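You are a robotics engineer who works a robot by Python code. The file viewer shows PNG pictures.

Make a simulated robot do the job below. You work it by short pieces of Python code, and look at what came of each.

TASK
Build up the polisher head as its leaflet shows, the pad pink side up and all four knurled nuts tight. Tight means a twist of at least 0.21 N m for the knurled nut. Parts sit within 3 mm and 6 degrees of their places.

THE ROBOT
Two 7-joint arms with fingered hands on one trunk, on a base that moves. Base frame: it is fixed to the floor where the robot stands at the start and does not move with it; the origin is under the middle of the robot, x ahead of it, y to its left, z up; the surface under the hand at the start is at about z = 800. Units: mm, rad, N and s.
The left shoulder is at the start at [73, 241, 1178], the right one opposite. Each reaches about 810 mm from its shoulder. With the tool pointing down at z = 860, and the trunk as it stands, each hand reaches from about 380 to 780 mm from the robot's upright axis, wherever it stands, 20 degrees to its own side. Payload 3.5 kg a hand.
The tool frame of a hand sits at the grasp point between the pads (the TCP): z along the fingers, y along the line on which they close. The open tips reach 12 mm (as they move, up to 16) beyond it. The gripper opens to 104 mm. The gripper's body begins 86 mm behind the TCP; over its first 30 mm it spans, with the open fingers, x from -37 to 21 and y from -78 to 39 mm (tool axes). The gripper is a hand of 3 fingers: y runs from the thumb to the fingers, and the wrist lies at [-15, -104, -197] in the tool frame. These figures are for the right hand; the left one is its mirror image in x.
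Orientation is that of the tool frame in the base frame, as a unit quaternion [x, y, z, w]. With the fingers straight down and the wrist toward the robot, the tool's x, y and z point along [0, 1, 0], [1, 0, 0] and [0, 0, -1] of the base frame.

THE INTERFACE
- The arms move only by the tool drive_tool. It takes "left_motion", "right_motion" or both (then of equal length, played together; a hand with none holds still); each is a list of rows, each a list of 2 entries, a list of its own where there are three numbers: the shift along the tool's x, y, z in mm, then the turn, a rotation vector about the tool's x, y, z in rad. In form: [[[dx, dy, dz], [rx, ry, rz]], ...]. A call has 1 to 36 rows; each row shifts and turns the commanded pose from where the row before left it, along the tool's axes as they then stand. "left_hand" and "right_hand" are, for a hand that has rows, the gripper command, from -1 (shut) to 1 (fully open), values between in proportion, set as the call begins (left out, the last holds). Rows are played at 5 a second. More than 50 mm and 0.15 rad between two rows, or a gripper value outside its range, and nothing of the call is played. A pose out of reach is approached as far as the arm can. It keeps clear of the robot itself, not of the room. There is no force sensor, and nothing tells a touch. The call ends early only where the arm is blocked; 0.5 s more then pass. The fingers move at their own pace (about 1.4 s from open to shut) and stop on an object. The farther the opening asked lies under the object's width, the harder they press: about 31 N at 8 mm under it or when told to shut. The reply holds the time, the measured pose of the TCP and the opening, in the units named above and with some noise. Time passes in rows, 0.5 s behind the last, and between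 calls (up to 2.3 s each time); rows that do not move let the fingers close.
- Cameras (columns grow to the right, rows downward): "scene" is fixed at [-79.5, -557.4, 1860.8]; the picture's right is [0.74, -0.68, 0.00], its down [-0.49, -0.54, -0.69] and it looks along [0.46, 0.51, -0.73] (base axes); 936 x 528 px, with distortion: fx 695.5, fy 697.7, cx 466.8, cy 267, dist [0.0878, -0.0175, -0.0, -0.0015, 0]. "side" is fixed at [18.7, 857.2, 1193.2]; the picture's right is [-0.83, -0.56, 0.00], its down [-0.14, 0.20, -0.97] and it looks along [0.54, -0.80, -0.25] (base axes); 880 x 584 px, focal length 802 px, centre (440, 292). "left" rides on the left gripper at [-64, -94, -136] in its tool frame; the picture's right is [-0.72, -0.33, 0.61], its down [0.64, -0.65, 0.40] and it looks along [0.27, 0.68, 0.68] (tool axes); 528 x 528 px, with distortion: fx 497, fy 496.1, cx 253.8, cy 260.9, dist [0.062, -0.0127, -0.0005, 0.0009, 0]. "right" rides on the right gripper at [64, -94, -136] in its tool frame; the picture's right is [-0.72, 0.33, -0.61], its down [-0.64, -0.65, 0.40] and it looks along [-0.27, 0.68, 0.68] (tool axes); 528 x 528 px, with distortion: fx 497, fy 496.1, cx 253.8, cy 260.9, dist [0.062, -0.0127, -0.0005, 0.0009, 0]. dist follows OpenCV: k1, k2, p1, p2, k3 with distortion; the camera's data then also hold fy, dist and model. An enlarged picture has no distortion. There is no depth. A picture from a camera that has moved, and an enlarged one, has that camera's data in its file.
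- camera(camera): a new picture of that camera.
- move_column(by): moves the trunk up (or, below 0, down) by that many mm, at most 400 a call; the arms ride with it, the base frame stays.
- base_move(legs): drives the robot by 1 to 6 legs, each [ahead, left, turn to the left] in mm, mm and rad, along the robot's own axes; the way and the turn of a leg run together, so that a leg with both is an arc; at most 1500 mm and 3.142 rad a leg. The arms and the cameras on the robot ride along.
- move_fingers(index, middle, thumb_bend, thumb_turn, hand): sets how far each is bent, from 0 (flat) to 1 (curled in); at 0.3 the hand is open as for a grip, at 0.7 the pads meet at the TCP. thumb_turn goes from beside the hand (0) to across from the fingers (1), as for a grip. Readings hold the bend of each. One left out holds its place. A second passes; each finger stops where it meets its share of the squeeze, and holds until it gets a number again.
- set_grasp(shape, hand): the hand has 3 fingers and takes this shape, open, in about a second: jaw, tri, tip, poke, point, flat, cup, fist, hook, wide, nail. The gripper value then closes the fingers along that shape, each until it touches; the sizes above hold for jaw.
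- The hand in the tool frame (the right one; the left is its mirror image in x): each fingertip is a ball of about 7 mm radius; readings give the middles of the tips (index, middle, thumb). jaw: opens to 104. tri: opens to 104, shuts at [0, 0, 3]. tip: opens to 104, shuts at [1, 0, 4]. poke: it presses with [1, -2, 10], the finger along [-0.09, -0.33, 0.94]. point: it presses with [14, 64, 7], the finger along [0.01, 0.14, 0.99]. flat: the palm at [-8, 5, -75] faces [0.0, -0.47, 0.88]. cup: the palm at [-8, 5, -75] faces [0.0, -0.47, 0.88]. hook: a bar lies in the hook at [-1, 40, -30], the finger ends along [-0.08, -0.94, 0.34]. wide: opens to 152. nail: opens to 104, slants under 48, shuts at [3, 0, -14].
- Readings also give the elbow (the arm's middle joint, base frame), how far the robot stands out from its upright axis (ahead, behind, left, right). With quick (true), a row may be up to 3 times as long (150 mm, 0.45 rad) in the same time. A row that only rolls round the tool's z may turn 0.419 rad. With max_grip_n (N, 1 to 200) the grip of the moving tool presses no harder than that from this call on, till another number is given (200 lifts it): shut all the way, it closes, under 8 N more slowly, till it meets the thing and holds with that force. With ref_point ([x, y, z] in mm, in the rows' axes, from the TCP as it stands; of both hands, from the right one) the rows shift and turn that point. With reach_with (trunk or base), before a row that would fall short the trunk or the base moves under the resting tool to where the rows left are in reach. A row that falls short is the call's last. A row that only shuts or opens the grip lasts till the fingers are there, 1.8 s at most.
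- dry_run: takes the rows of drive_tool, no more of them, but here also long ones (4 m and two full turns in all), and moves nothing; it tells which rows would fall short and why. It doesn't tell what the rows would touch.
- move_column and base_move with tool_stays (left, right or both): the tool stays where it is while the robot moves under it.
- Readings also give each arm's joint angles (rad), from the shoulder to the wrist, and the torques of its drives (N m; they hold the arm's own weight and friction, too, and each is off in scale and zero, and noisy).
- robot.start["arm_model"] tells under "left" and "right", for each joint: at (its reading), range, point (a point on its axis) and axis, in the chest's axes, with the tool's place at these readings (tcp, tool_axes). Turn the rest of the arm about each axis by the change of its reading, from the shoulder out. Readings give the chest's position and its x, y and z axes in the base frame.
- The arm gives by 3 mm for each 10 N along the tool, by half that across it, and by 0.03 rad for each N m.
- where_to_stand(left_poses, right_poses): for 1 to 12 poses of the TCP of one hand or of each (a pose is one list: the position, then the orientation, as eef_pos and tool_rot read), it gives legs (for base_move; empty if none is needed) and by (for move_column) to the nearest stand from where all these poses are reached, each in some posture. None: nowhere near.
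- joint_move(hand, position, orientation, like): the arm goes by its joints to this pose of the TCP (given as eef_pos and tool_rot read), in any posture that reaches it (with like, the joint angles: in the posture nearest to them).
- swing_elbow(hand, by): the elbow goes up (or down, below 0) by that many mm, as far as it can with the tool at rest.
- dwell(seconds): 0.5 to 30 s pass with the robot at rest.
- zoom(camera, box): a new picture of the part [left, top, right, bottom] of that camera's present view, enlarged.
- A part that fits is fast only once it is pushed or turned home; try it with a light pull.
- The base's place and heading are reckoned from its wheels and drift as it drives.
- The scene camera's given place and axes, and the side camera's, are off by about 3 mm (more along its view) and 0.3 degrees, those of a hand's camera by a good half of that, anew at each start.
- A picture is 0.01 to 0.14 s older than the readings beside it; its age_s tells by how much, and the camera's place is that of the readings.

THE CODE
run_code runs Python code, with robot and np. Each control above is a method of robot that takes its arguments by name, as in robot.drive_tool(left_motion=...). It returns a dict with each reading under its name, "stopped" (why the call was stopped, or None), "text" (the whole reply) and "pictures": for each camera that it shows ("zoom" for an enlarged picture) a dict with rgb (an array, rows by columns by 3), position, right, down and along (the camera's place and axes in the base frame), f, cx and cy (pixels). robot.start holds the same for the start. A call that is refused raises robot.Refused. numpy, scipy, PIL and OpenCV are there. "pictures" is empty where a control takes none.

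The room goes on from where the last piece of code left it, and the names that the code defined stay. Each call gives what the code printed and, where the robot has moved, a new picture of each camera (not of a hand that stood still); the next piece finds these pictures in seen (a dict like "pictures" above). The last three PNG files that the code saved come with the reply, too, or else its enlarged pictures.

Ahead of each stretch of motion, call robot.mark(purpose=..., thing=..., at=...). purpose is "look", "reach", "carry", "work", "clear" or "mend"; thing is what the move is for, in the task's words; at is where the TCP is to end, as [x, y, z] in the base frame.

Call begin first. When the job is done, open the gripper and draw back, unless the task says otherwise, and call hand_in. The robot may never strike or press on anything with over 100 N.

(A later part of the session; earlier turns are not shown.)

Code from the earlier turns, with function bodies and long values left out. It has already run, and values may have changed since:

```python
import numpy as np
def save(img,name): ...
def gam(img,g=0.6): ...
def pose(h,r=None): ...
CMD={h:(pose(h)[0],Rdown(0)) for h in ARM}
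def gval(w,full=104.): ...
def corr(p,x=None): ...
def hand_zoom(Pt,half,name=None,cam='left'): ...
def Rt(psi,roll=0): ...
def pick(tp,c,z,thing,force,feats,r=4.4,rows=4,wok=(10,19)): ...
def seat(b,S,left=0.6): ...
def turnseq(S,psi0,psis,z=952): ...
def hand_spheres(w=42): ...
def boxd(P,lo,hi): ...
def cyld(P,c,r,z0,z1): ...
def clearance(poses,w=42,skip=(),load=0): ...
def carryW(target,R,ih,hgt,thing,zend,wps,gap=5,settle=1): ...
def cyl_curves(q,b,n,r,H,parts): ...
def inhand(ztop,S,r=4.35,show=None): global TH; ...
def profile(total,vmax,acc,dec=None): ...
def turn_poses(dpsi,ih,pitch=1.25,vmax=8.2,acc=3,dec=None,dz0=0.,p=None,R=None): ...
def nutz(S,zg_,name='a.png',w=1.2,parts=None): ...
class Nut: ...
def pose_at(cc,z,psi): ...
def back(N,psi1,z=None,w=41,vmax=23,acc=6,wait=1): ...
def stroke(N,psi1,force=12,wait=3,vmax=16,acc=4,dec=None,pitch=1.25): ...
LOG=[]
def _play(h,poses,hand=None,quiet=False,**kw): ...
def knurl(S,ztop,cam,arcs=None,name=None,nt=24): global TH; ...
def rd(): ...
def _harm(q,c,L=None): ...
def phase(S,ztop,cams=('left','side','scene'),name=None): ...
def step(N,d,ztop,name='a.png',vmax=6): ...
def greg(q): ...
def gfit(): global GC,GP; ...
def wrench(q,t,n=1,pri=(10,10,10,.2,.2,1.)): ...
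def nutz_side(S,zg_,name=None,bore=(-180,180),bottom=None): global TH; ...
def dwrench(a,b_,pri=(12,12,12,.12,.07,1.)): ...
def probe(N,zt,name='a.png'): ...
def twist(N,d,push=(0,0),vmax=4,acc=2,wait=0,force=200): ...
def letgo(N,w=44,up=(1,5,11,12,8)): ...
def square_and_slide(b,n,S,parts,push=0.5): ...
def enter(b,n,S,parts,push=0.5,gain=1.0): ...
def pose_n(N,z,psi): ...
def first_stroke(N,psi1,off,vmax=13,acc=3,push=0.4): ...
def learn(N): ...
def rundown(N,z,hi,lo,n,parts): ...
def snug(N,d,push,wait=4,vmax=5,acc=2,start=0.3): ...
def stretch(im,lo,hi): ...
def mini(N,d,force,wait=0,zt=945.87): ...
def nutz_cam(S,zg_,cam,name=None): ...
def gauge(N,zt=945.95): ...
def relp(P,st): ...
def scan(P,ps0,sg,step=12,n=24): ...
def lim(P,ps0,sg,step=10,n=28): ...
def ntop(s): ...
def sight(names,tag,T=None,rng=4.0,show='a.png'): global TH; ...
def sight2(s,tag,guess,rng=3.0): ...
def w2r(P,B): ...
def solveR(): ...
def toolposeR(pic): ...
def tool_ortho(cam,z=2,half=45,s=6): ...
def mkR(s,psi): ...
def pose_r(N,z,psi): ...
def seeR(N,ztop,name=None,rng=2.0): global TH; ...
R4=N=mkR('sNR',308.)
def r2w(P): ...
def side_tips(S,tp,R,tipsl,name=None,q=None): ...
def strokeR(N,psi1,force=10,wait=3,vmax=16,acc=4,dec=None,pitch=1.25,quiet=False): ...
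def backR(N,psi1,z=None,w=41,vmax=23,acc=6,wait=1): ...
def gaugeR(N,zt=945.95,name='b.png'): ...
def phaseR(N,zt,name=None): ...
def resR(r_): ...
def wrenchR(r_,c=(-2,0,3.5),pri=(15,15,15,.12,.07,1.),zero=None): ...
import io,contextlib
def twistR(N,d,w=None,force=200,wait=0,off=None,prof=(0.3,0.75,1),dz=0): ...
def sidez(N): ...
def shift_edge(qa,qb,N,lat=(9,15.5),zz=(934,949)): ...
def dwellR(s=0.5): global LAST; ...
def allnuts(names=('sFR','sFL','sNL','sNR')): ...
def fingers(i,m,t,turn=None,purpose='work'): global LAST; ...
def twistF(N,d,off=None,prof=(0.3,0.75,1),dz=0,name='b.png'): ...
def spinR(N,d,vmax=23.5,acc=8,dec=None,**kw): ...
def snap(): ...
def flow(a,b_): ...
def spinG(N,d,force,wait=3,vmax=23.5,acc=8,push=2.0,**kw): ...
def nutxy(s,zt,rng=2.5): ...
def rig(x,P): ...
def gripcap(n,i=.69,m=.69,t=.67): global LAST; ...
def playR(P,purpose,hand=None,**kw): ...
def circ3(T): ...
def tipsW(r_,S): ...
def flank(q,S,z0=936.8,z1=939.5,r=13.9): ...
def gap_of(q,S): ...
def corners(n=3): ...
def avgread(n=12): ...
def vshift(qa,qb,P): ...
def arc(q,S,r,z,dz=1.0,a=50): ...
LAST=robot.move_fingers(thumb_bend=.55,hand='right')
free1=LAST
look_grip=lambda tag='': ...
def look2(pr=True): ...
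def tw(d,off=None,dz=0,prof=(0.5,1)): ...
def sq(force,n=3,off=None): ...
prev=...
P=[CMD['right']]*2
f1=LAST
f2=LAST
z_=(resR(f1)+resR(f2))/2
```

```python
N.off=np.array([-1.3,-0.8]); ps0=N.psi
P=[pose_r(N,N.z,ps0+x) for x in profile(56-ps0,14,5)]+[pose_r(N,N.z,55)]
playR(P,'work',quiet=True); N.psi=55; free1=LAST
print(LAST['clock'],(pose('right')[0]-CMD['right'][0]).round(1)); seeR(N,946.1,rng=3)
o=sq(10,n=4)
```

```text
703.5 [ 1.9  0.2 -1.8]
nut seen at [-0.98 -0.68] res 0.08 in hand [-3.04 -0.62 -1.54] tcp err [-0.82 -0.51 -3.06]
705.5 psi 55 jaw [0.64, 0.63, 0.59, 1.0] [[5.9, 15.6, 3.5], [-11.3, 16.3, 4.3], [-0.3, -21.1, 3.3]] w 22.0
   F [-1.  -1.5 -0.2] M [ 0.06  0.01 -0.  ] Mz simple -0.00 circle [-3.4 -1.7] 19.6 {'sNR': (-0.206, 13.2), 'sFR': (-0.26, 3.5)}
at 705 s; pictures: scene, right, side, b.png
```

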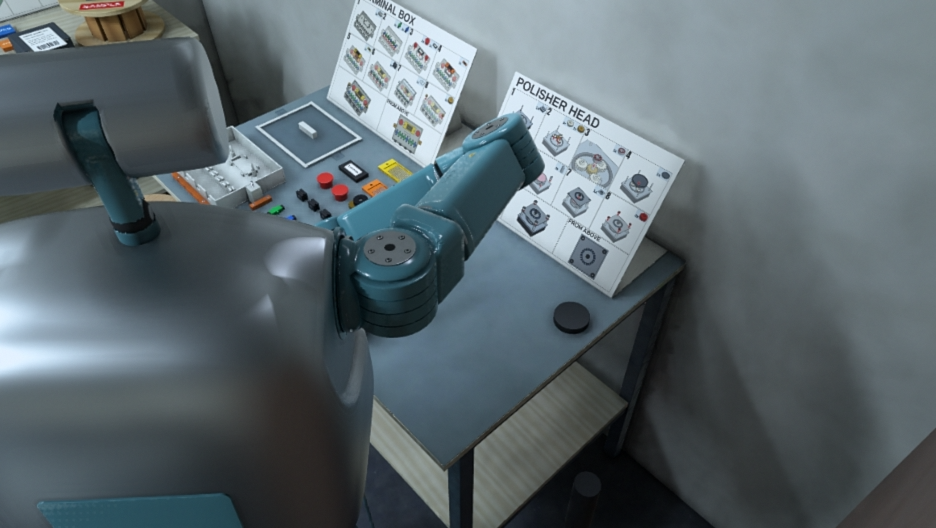

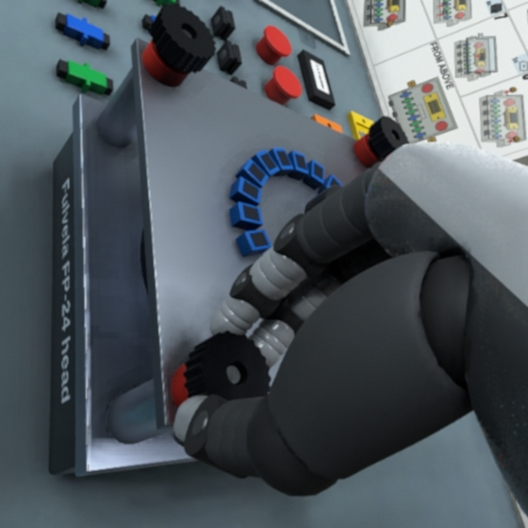

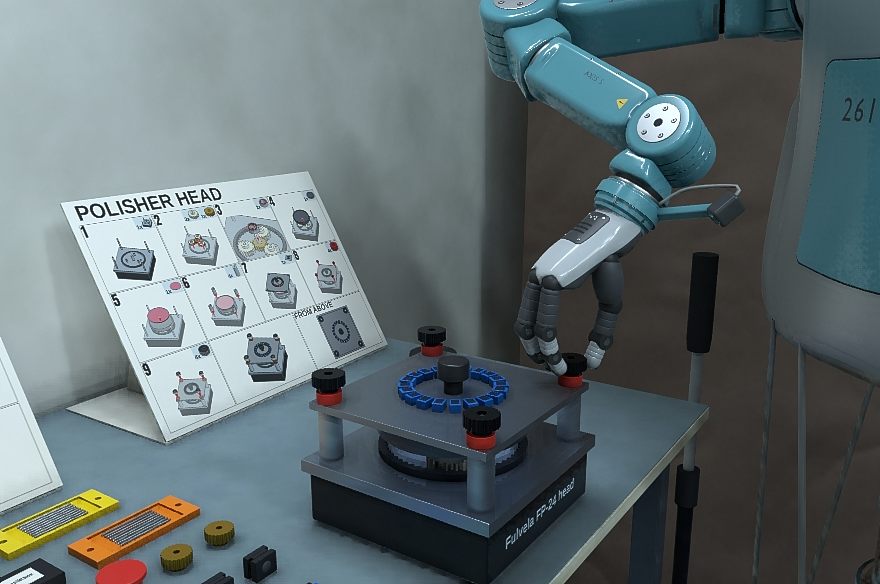

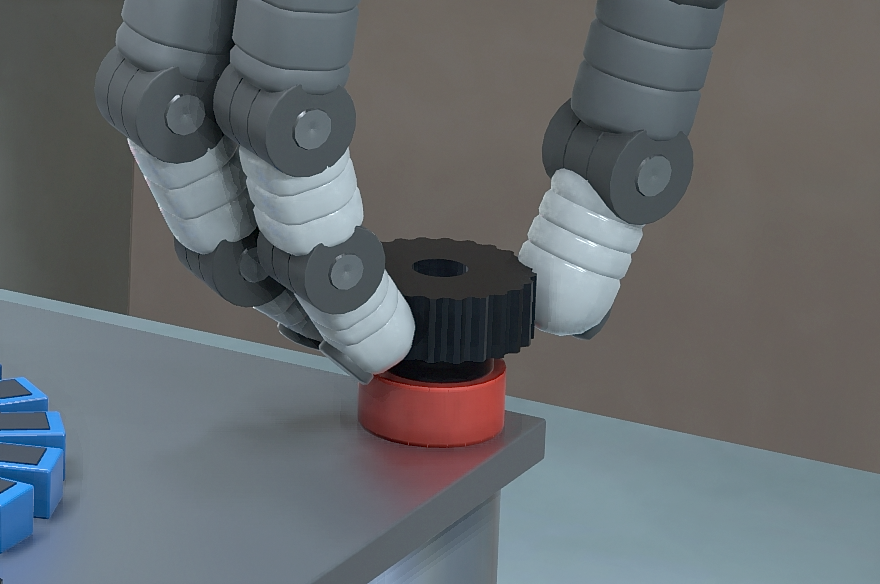

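```python
o=sq(26,n=2)
```

```text
706.3 psi 55 jaw [0.65, 0.64, 0.6, 1.0] [[6.8, 14.9, 3.6], [-11.1, 15.8, 3.9], [0.7, -20.7, 2.1]] w 19.0
   F [-1.8 -1.9 -0.8] M [ 0.05  0.   -0.  ] Mz simple -0.00 circle [-3.  -1.7] 19.3 {'sNR': (-0.202, 14.3), 'sFR': (-0.26, 3.5)}
at 706 s; pictures: scene, right, side, b.png
```

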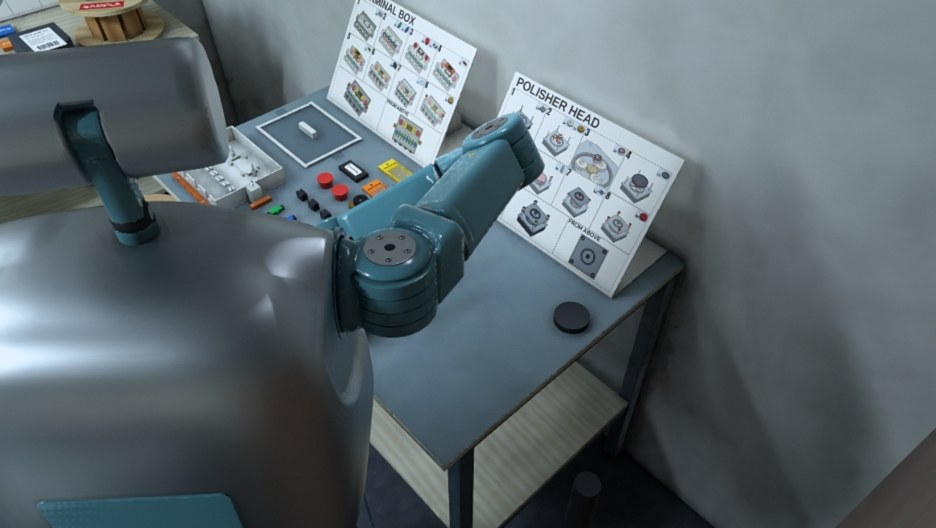

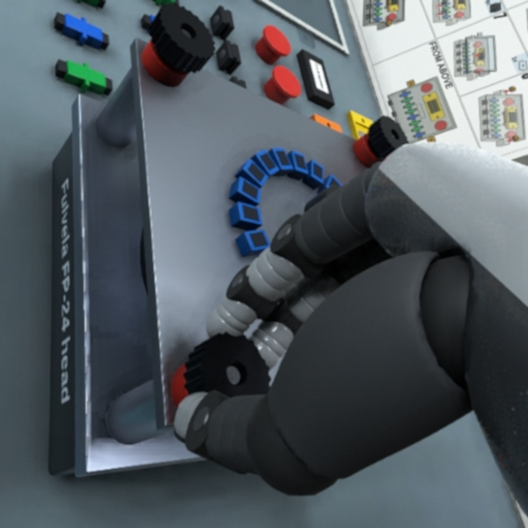

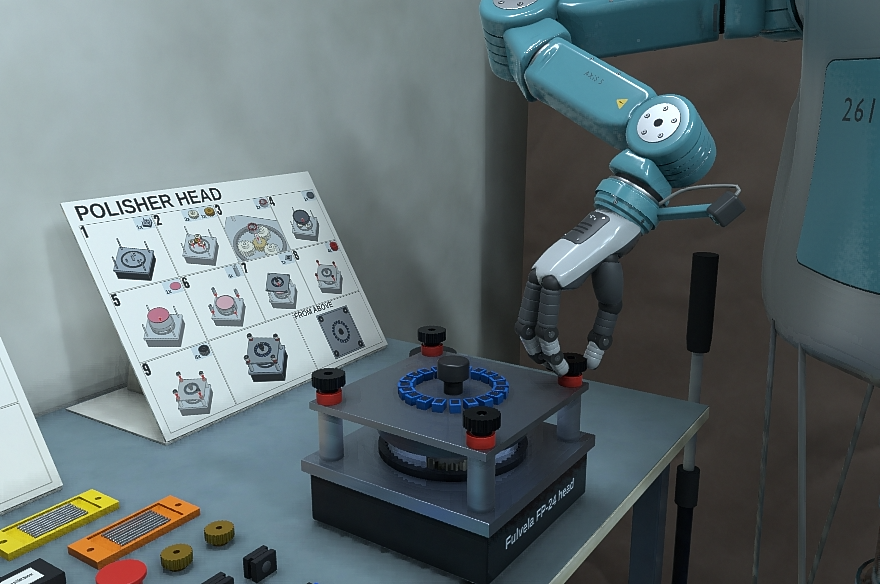

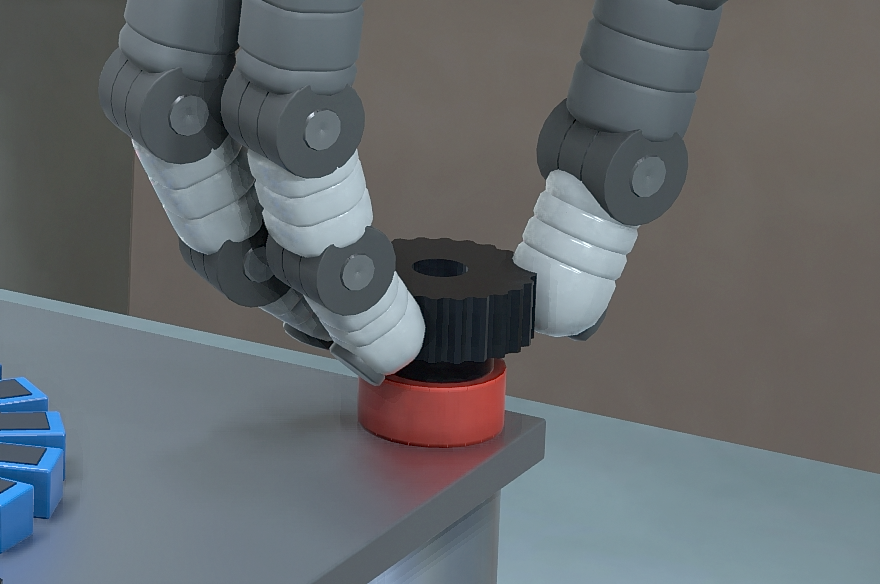

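```python
o=sq(200,n=2)
prev=np.array(LAST['right_fingertips'])
if o['r']>17.3:
  for k in range(4):
    o=tw(3,off=N.off+[-0.25,-0.1])
    cur=np.array(LAST['right_fingertips'])
    if np.abs(cur-prev).max()>2.2 or o['r']<17.0 or abs(o['a']['sFR'][1][0]-3.5)>0.4 or np.hypot(*o['w'][:2])>12: break
    prev=cur
```

```text
707.3 psi 55 jaw [0.69, 0.64, 0.61, 1.0] [[9.8, 9.9, 3.1], [-10.7, 14.6, 4.7], [2.3, -18.7, 2.8]] w 14.2
   F [-5.5 -1.6  1. ] M [ 0.03 -0.    0.  ] Mz simple 0.00 circle [-3.7 -1.8] 17.9 {'sNR': (-0.186, 0.3), 'sFR': (-0.259, 3.5)}
708.2 psi 52 [0.69, 0.63, 0.61, 1.0] [[5.9, 9.6, 2.8], [-10.4, 16.6, 5.8], [2.7, -18.0, 2.1]] w 13.7
   F [-9.  -1.1  3.9] M [ 0.06 -0.01  0.07] Mz simple 0.07 circle [-9.  -2.7] 19.3 {'sNR': (-0.199, 0.7), 'sFR': (-0.261, 3.6)}
at 708 s; pictures: scene, right, side, b.png
```

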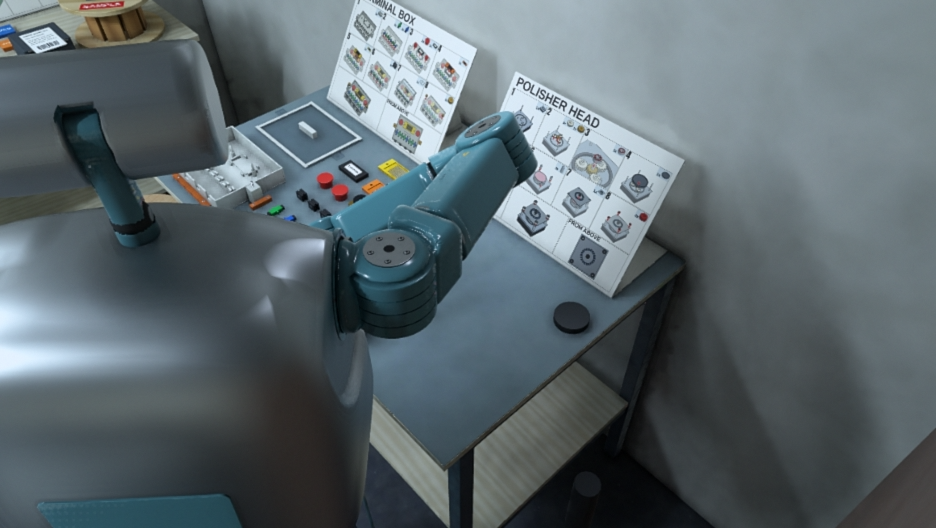

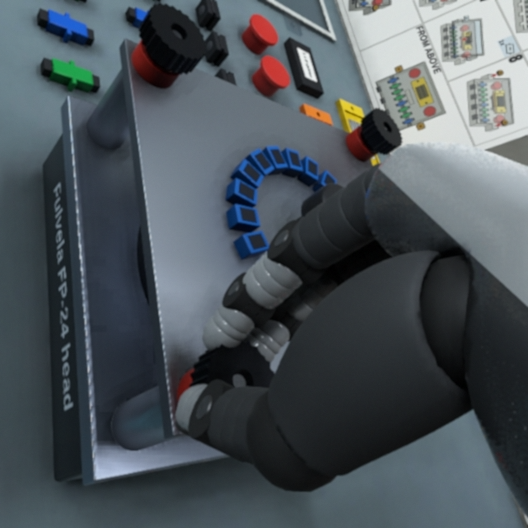

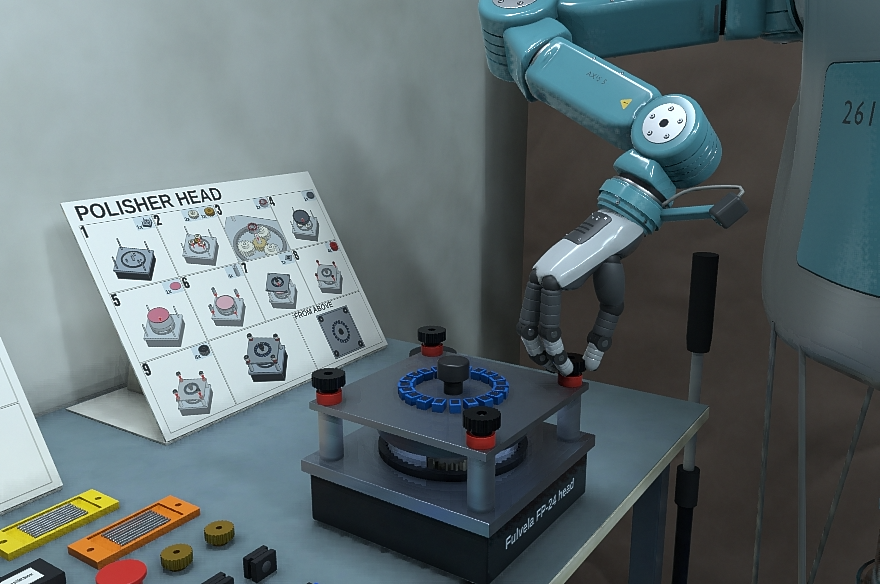

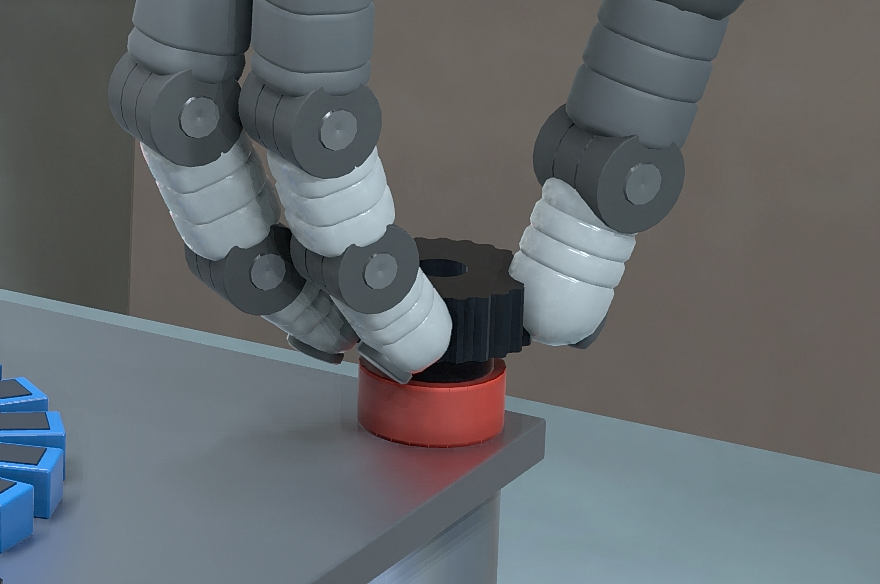

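```python
N.off=np.array([0.8,-0.5]); p0,R0=CMD['right']
P=[(p0,R0)]*3+[pose_r(N,z,55) for z in (949,958,967,972)]
playR(P,'work',hand=gval(44),max_grip_n=200,quiet=True); N.psi=55; N.z=972; print(LAST['right_fingertips']); allnuts()
robot.mark(purpose='reach',thing='knurled nut',at=r2w(pose_r(N,945,55)[0]).tolist())
LAST=robot.set_grasp(shape='tip',hand='right'); print(LAST['clock'],LAST['right_fingertips'],LAST['right_gripper_width'])
P=[pose_r(N,z,55) for z in (971,968,964,959,954,949,946,945)]
playR(P,'reach',hand=gval(42),quiet=True); N.z=945; free1=LAST; print(LAST['clock'],LAST['right_bend'],LAST['right_fingertips'],LAST['right_gripper_width'],(pose('right')[0]-CMD['right'][0]).round(1)); seeR(N,946.1,rng=3)
hand_zoom(np.r_[N.S[:2],942],24,'b.png','side');
```

```text
[[6.0, 29.0, 3.8], [-11.4, 28.8, 4.7], [-0.5, -29.9, 2.9]]
711.2 {'sFR': (np.float64(-0.177), (3.5, 0.173)), 'sFL': (np.float64(-0.187), (3.0, 0.174)), 'sNL': (np.float64(-0.067), (10.4, 0.181)), 'sNR': (np.float64(-0.078), (0.5, 0.149))}
712.1 [[0.1, 57.7, 1.6], [-9.5, -3.1, -43.1], [-0.1, -59.1, 2.0]] 92.4
714.1 [0.53, 0.93, 0.54, 1.0] [[-0.2, 28.4, 4.5], [-8.8, -3.7, -47.1], [0.1, -28.9, 2.7]] 42.5 [ 0.   0.8 -1.1]
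nut seen at [-0.96 -1.26] res 0.08 in hand [-1.38  0.15 -1.58] tcp err [-1.43 -1.23 -2.9 ]
at 714 s; pictures: scene, right, side, b.png
```

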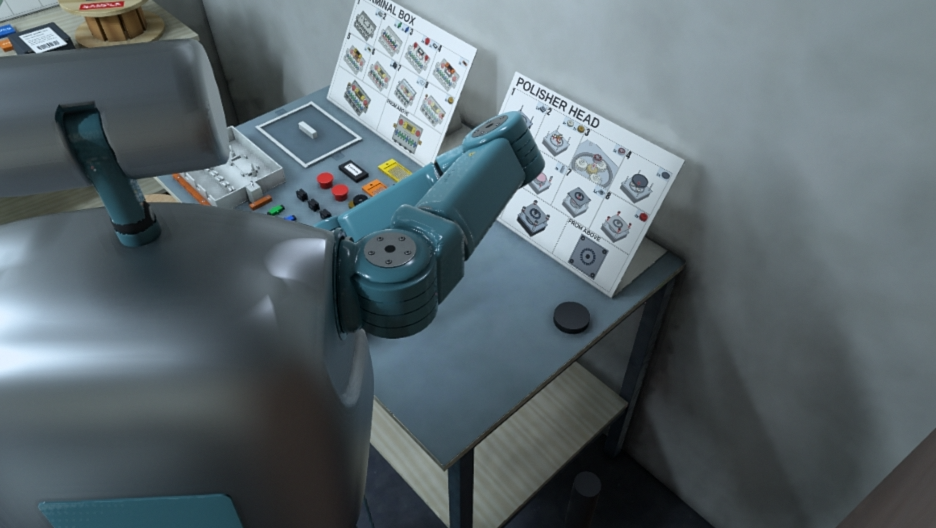

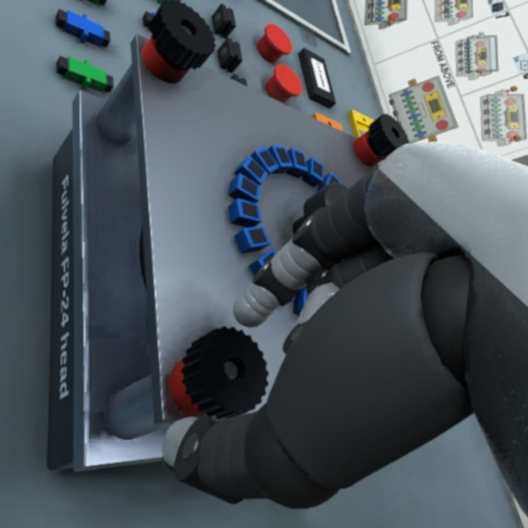

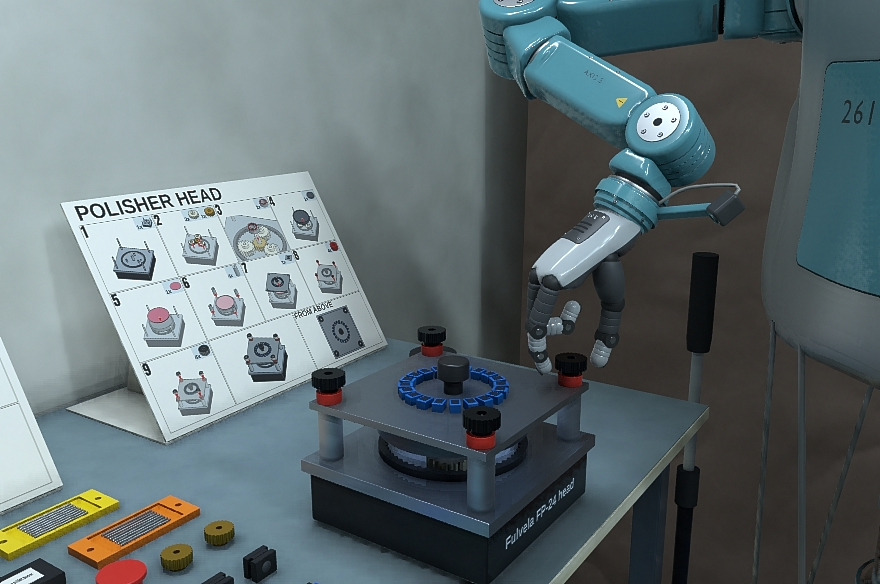

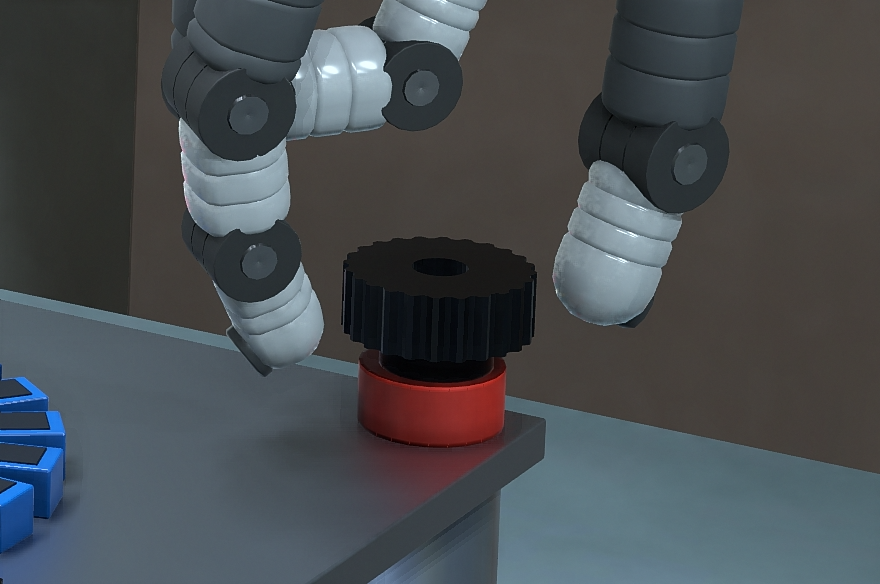

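```python
def look2(pr=True):
    with contextlib.redirect_stdout(io.StringIO()):
        a=allnuts((N.name,'sFR' if N.name!='sFR' else 'sFL')); w=wrenchR(LAST,c=(0,-1,3),zero=resR(free1)); ih=seeR(N,946.0,rng=3)[0]
    T=np.array(LAST['right_fingertips']); r_=np.linalg.norm(T[0,:2]-T[2,:2])/2
    print('   F',w[:3].round(1),'M',w[3:].round(2),'half span %.1f'%r_,'ih',ih.round(1),{k:(float(v[0]),v[1][0]) for k,v in a.items()})
    q=corr(hand_zoom(np.r_[N.S[:2],942],24,None,'side')); save(gam(q['rgb'],.7),'b.png')
    return dict(w=w,a=a,r=r_,ih=ih)
N.off=np.array([2.2,-0.7]); N.z=944.4; o=sq(14,n=4)
```

```text
715.4 psi 55 tip [0.61, 0.94, 0.61, 1.0] [[0.4, 17.9, 3.6], [-9.1, -4.2, -48.5], [-0.9, -19.3, 3.5]] w 24.6
   F [ 0.2  0.4 -2.5] M [ 0.   -0.01 -0.07] half span 18.6 ih [ 0.3  0.7 -2.2] {'sNR': (-0.199, 0.4), 'sFR': (-0.259, 3.6)}
at 715 s; pictures: scene, right, side, b.png
```

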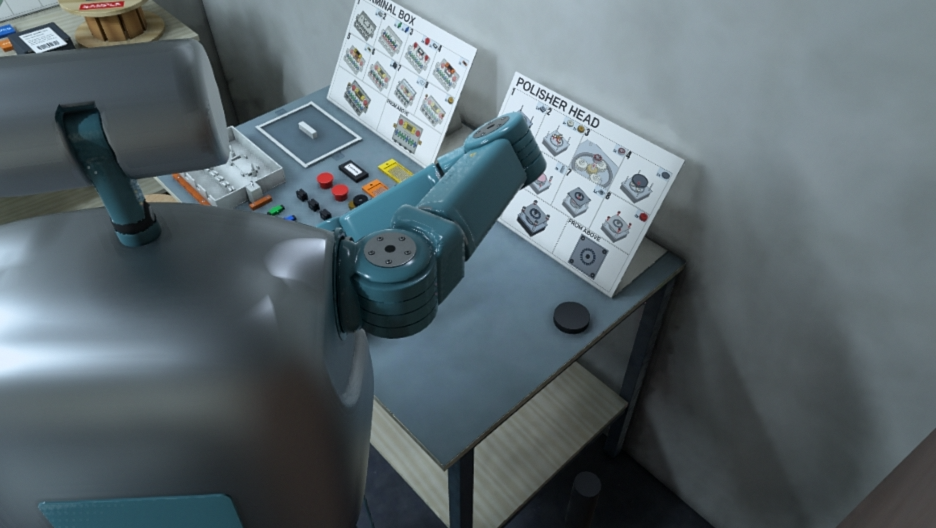

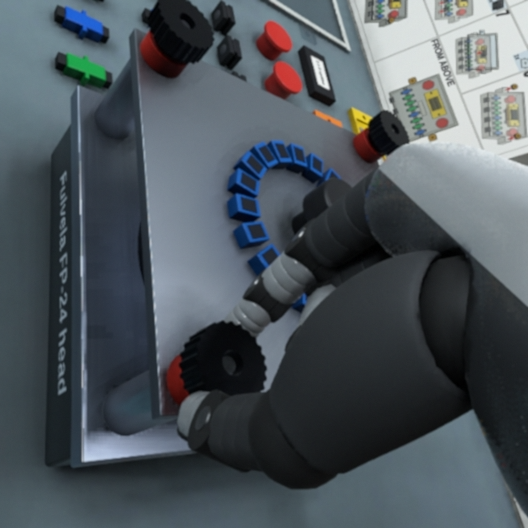

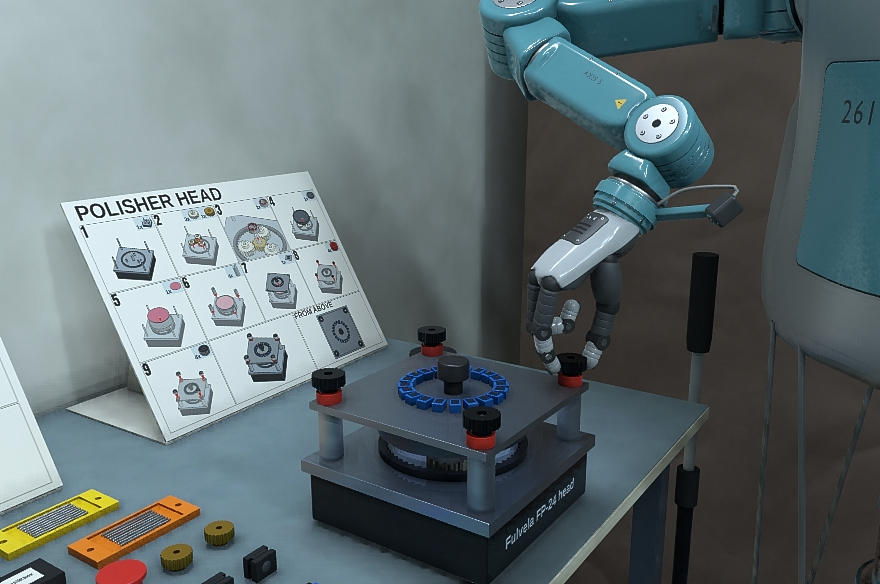

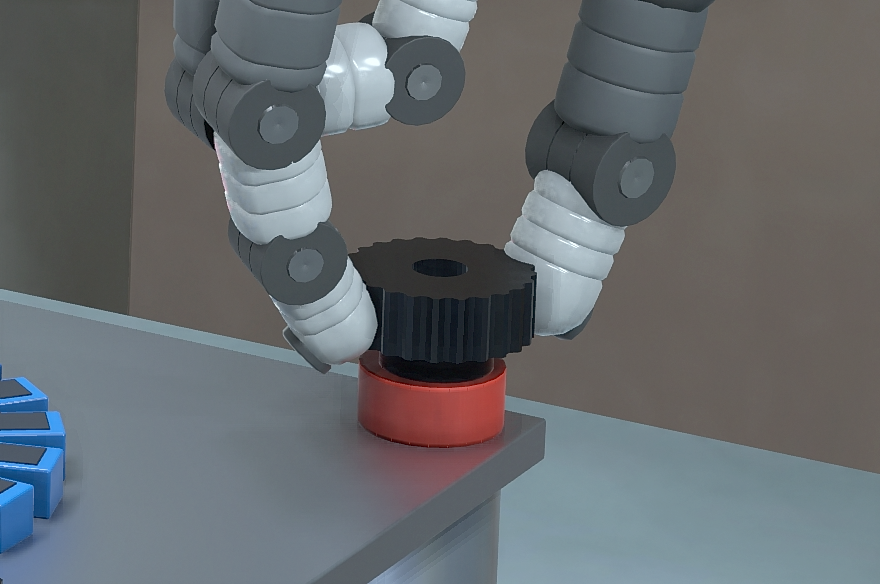

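```python
def run(n,d=3,doff=(-0.3,0),rmin=16.6,jump=2.2):
    prev=np.array(LAST['right_fingertips'])
    for k in range(n):
        o=tw(d,off=N.off+doff); cur=np.array(LAST['right_fingertips'])
        if np.abs(cur-prev)[[0,2]].max()>jump or o['r']<rmin or np.hypot(*o['w'][:2])>9: break
        prev=cur
    return o
o=sq(25,n=2)
if o['r']>16.8 and np.hypot(*o['w'][:2])<5: o=run(4)
```

```text
716.3 psi 55 tip [0.62, 1.0, 0.62, 1.0] [[-1.0, 17.8, 3.0], [-8.6, -3.7, -57.4], [-1.4, -18.4, 3.2]] w 21.0
   F [-1.8 -0.3 -2.7] M [ 0.1   0.   -0.01] half span 18.1 ih [-0.8  1.2 -2. ] {'sNR': (-0.216, 0.2), 'sFR': (-0.26, 3.6)}
717.2 psi 52 [0.62, 1.0, 0.62, 1.0] [[2.7, 17.3, 4.4], [-8.9, -3.8, -58.1], [-0.5, -19.0, 2.7]] w 21.5
   F [ 0.6  1.3 -5.5] M [ 0.02 -0.01  0.01] half span 18.2 ih [ 1.2  0.3 -2.1] {'sNR': (-0.209, 13.9), 'sFR': (-0.259, 3.6)}
at 717 s; pictures: scene, right, side, b.png
```

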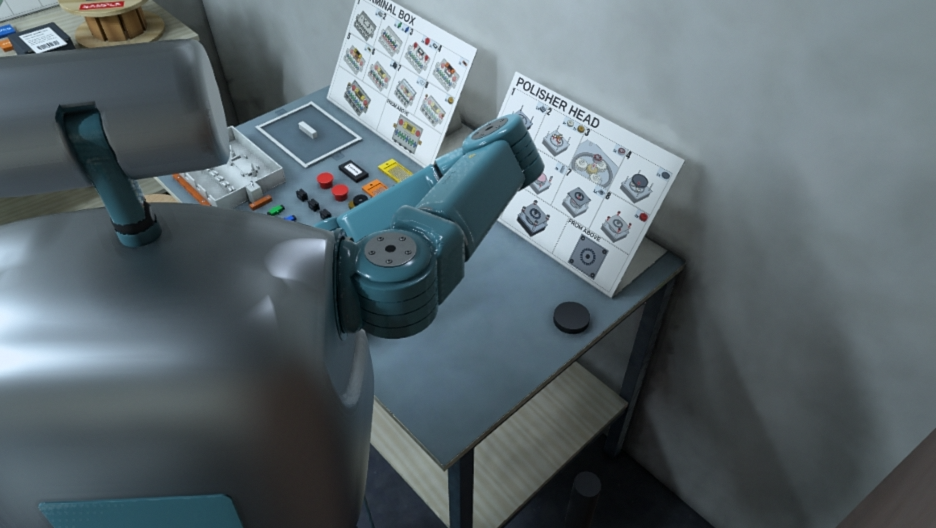

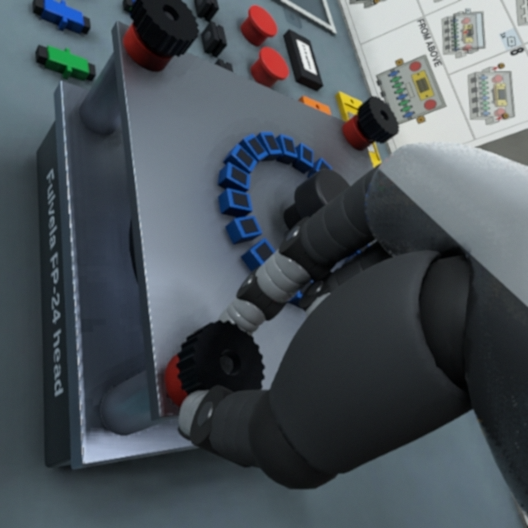

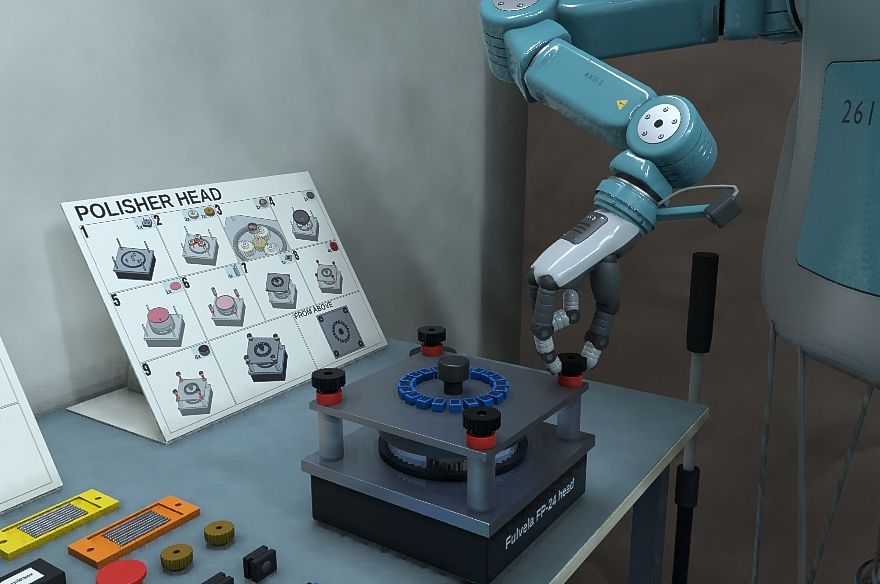

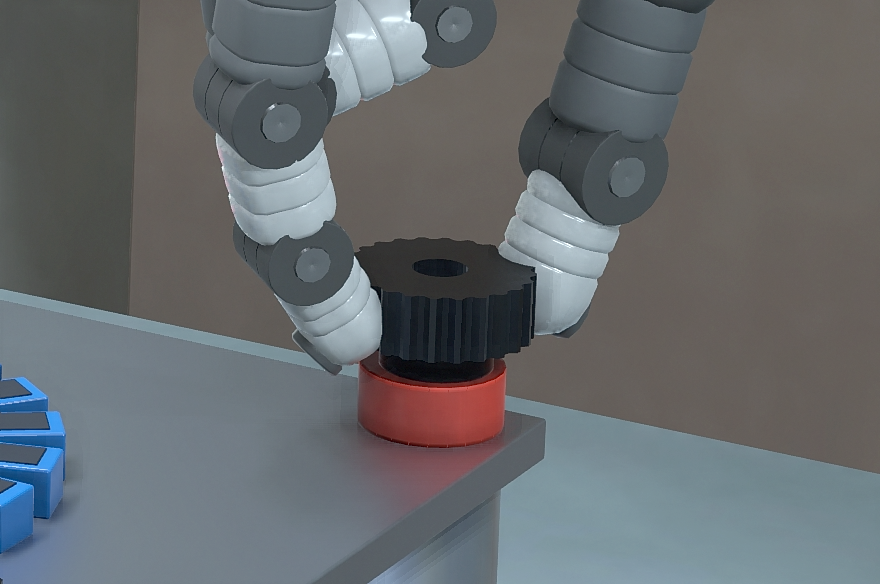

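```python
o=run(4,doff=(-0.1,0),jump=3.2)
```

```text
718.2 psi 49 [0.67, 1.0, 0.62, 1.0] [[3.9, 12.5, 2.9], [-8.9, -3.8, -58.1], [-2.2, -14.5, 2.7]] w 20.3
   F [ 0.2  2.6 -0.8] M [ 0.08 -0.02 -0.05] half span 13.8 ih [ 0.8 -0.2 -2.7] {'sNR': (-0.204, 13.6), 'sFR': (-0.258, 3.6)}
at 718 s; pictures: scene, right, side, b.png
```

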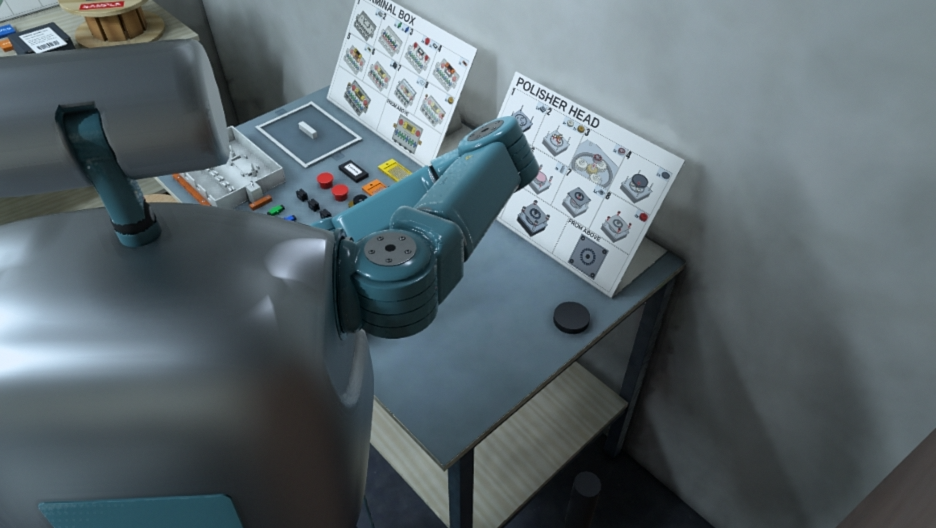

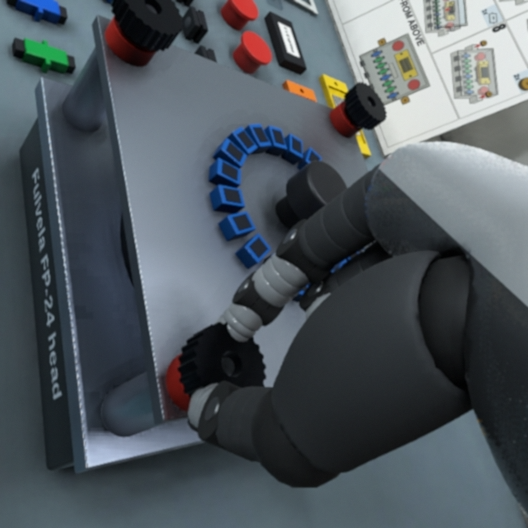

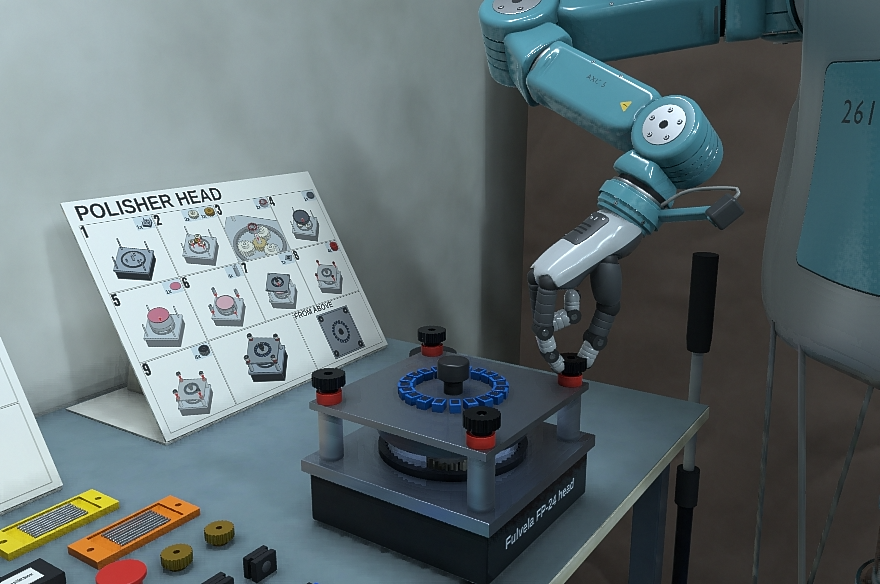

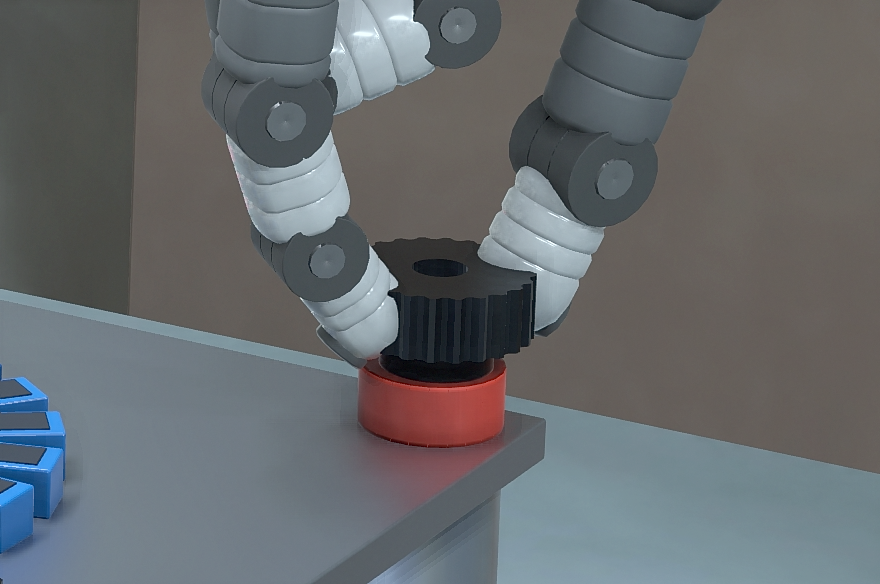

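```python
N.off=np.array([-1.0,-0.8]); p0,R0=CMD['right']
P=[(p0,R0)]*3+[pose_r(N,z,ps) for z,ps in ((949,50),(958,53),(967,57),(972,60))]
playR(P,'work',hand=gval(44),max_grip_n=200,quiet=True); N.psi=60; N.z=972; print(LAST['right_fingertips']); allnuts()
robot.mark(purpose='reach',thing='knurled nut',at=r2w(pose_r(N,945,62)[0]).tolist())
LAST=robot.set_grasp(shape='jaw',hand='right')
P=[pose_r(N,z,62) for z in (971,968,964,959,954,949,946,944.8)]
playR(P,'reach',hand=gval(40),quiet=True); N.z=944.8; N.psi=62; free1=LAST; print(LAST['clock'],LAST['right_bend'],LAST['right_fingertips'],(pose('right')[0]-CMD['right'][0]).round(1)); seeR(N,946.1,rng=3)
def look2(pr=True):
    with contextlib.redirect_stdout(io.StringIO()):
        a=allnuts((N.name,'sFR' if N.name!='sFR' else 'sFL')); w=wrenchR(LAST,c=(-3,-1,3),zero=resR(free1)); ih=seeR(N,946.0,rng=3)[0]
    c_,r_=circ3(LAST['right_fingertips'])
    print('   F',w[:3].round(1),'M',w[3:].round(2),'circle',c_,r_,'ih',ih.round(1),{k:(float(v[0]),v[1][0]) for k,v in a.items()})
    q=corr(hand_zoom(np.r_[N.S[:2],942],24,None,'side')); save(gam(q['rgb'],.7),'b.png')
    return dict(w=w,a=a,r=r_,ih=ih)
```

```text
[[-0.1, 29.1, 3.8], [-8.4, -4.0, -47.6], [-1.5, -29.9, 2.3]]
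720.8 {'sFR': (np.float64(-0.172), (3.7, 0.177)), 'sFL': (np.float64(-0.181), (3.2, 0.179)), 'sNL': (np.float64(-0.07), (10.4, 0.18)), 'sNR': (np.float64(-0.075), (12.7, 0.154))}
723.8 [0.55, 0.55, 0.54, 1.0] [[6.0, 27.1, 4.1], [-11.2, 27.3, 3.4], [-0.2, -27.8, 2.6]] [ 1.6 -0.2 -3.3]
nut seen at [-1.53 -1.3 ] res 0.04 in hand [-2.2  -1.02 -3.43] tcp err [-0.82 -1.22 -4.56]
at 724 s; pictures: scene, right, side, 3442_zoom.png, 3444_zoom.png, 3449_zoom.png
```

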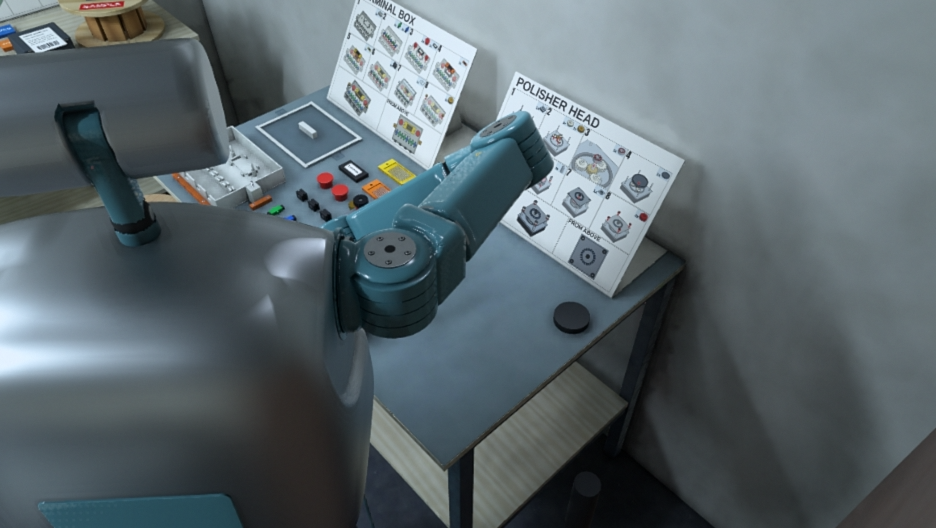

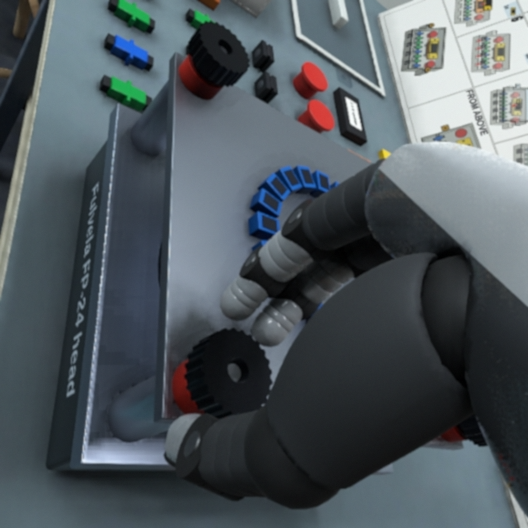

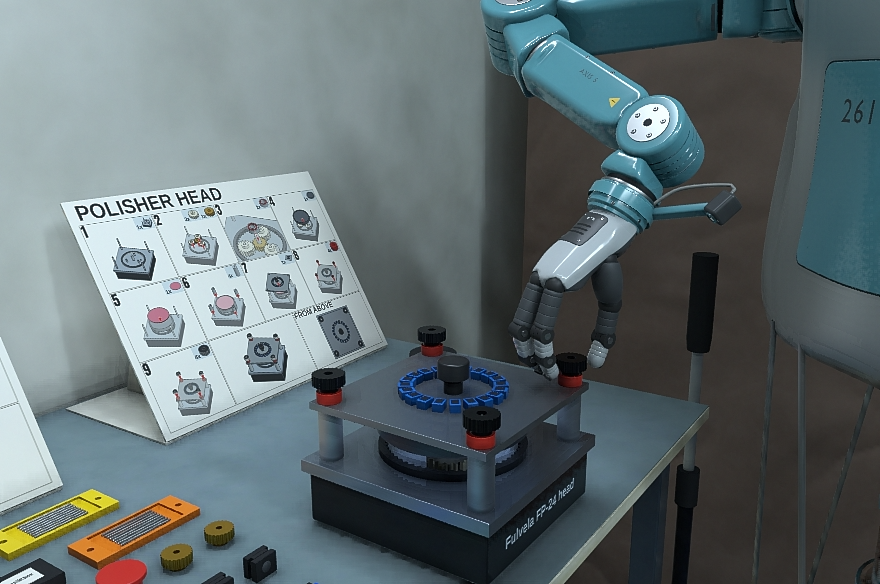

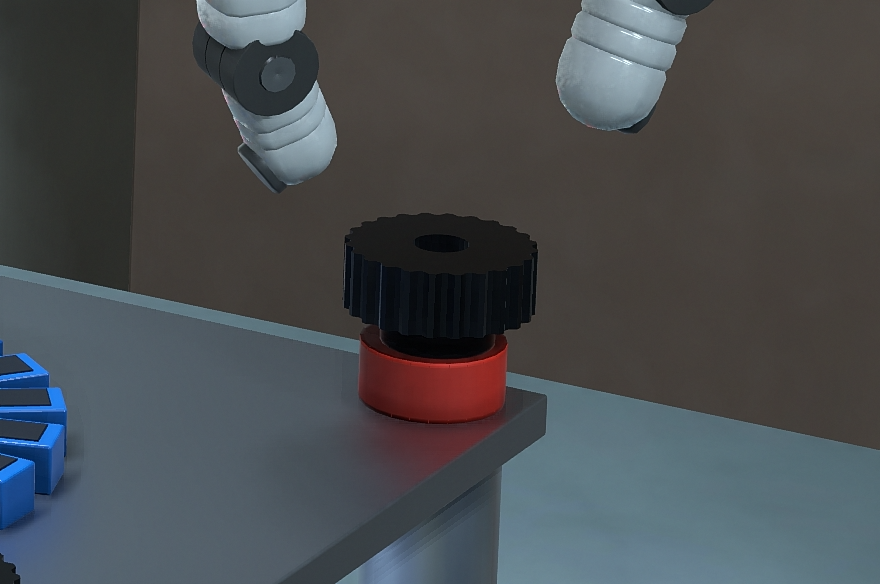

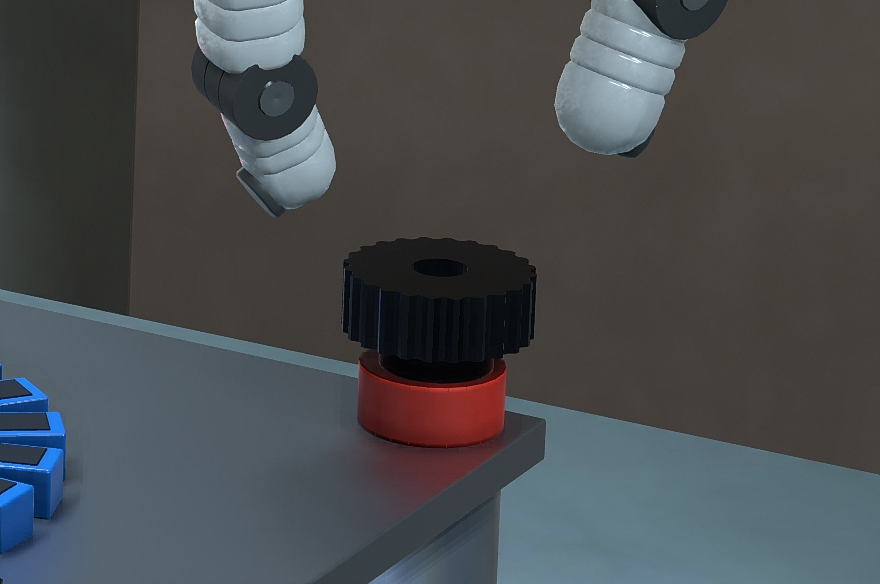

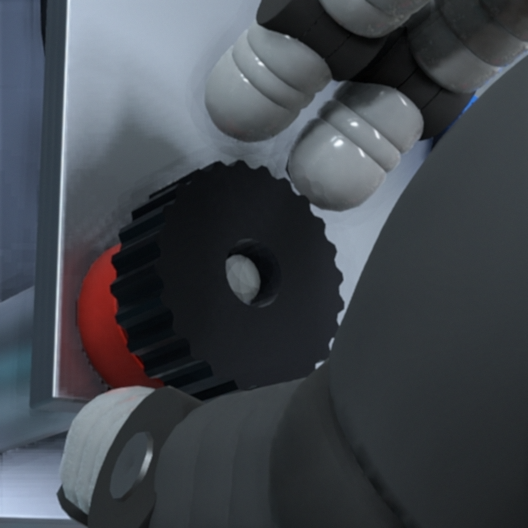

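```python
fingers(.647,.647,.622); o=look2()
o=tw(40,off=N.off+[-1.5,0],prof=(0.25,0.65,0.92,1))
```

```text
724.8 [0.63, 0.64, 0.62, 1.0] [[6.4, 14.8, 4.1], [-11.1, 15.5, 4.1], [0.3, -19.5, 3.6]] w 20.6 err [ 1.6 -0.4 -3.2]
   F [ 0.6 -0.6  2.8] M [0.04 0.   0.  ] circle [-3.  -1.2] 18.6 ih [-1.9 -1.4 -2.9] {'sNR': (-0.164, 12.4), 'sFR': (-0.261, 3.8)}
726.1 psi 22 [0.63, 0.62, 0.62, 1.0] [[6.8, 16.2, 4.0], [-11.8, 17.5, 4.2], [1.0, -21.7, 4.1]] w 22.0
   F [-0.2 -2.8  4.9] M [ 0.05 -0.    0.09] circle [-3.8 -1.6] 20.7 ih [-2.3 -0.2 -2.1] {'sNR': (-0.117, 13.4), 'sFR': (-0.261, 4.4)}
at 727 s; pictures: scene, right, side, b.png
```

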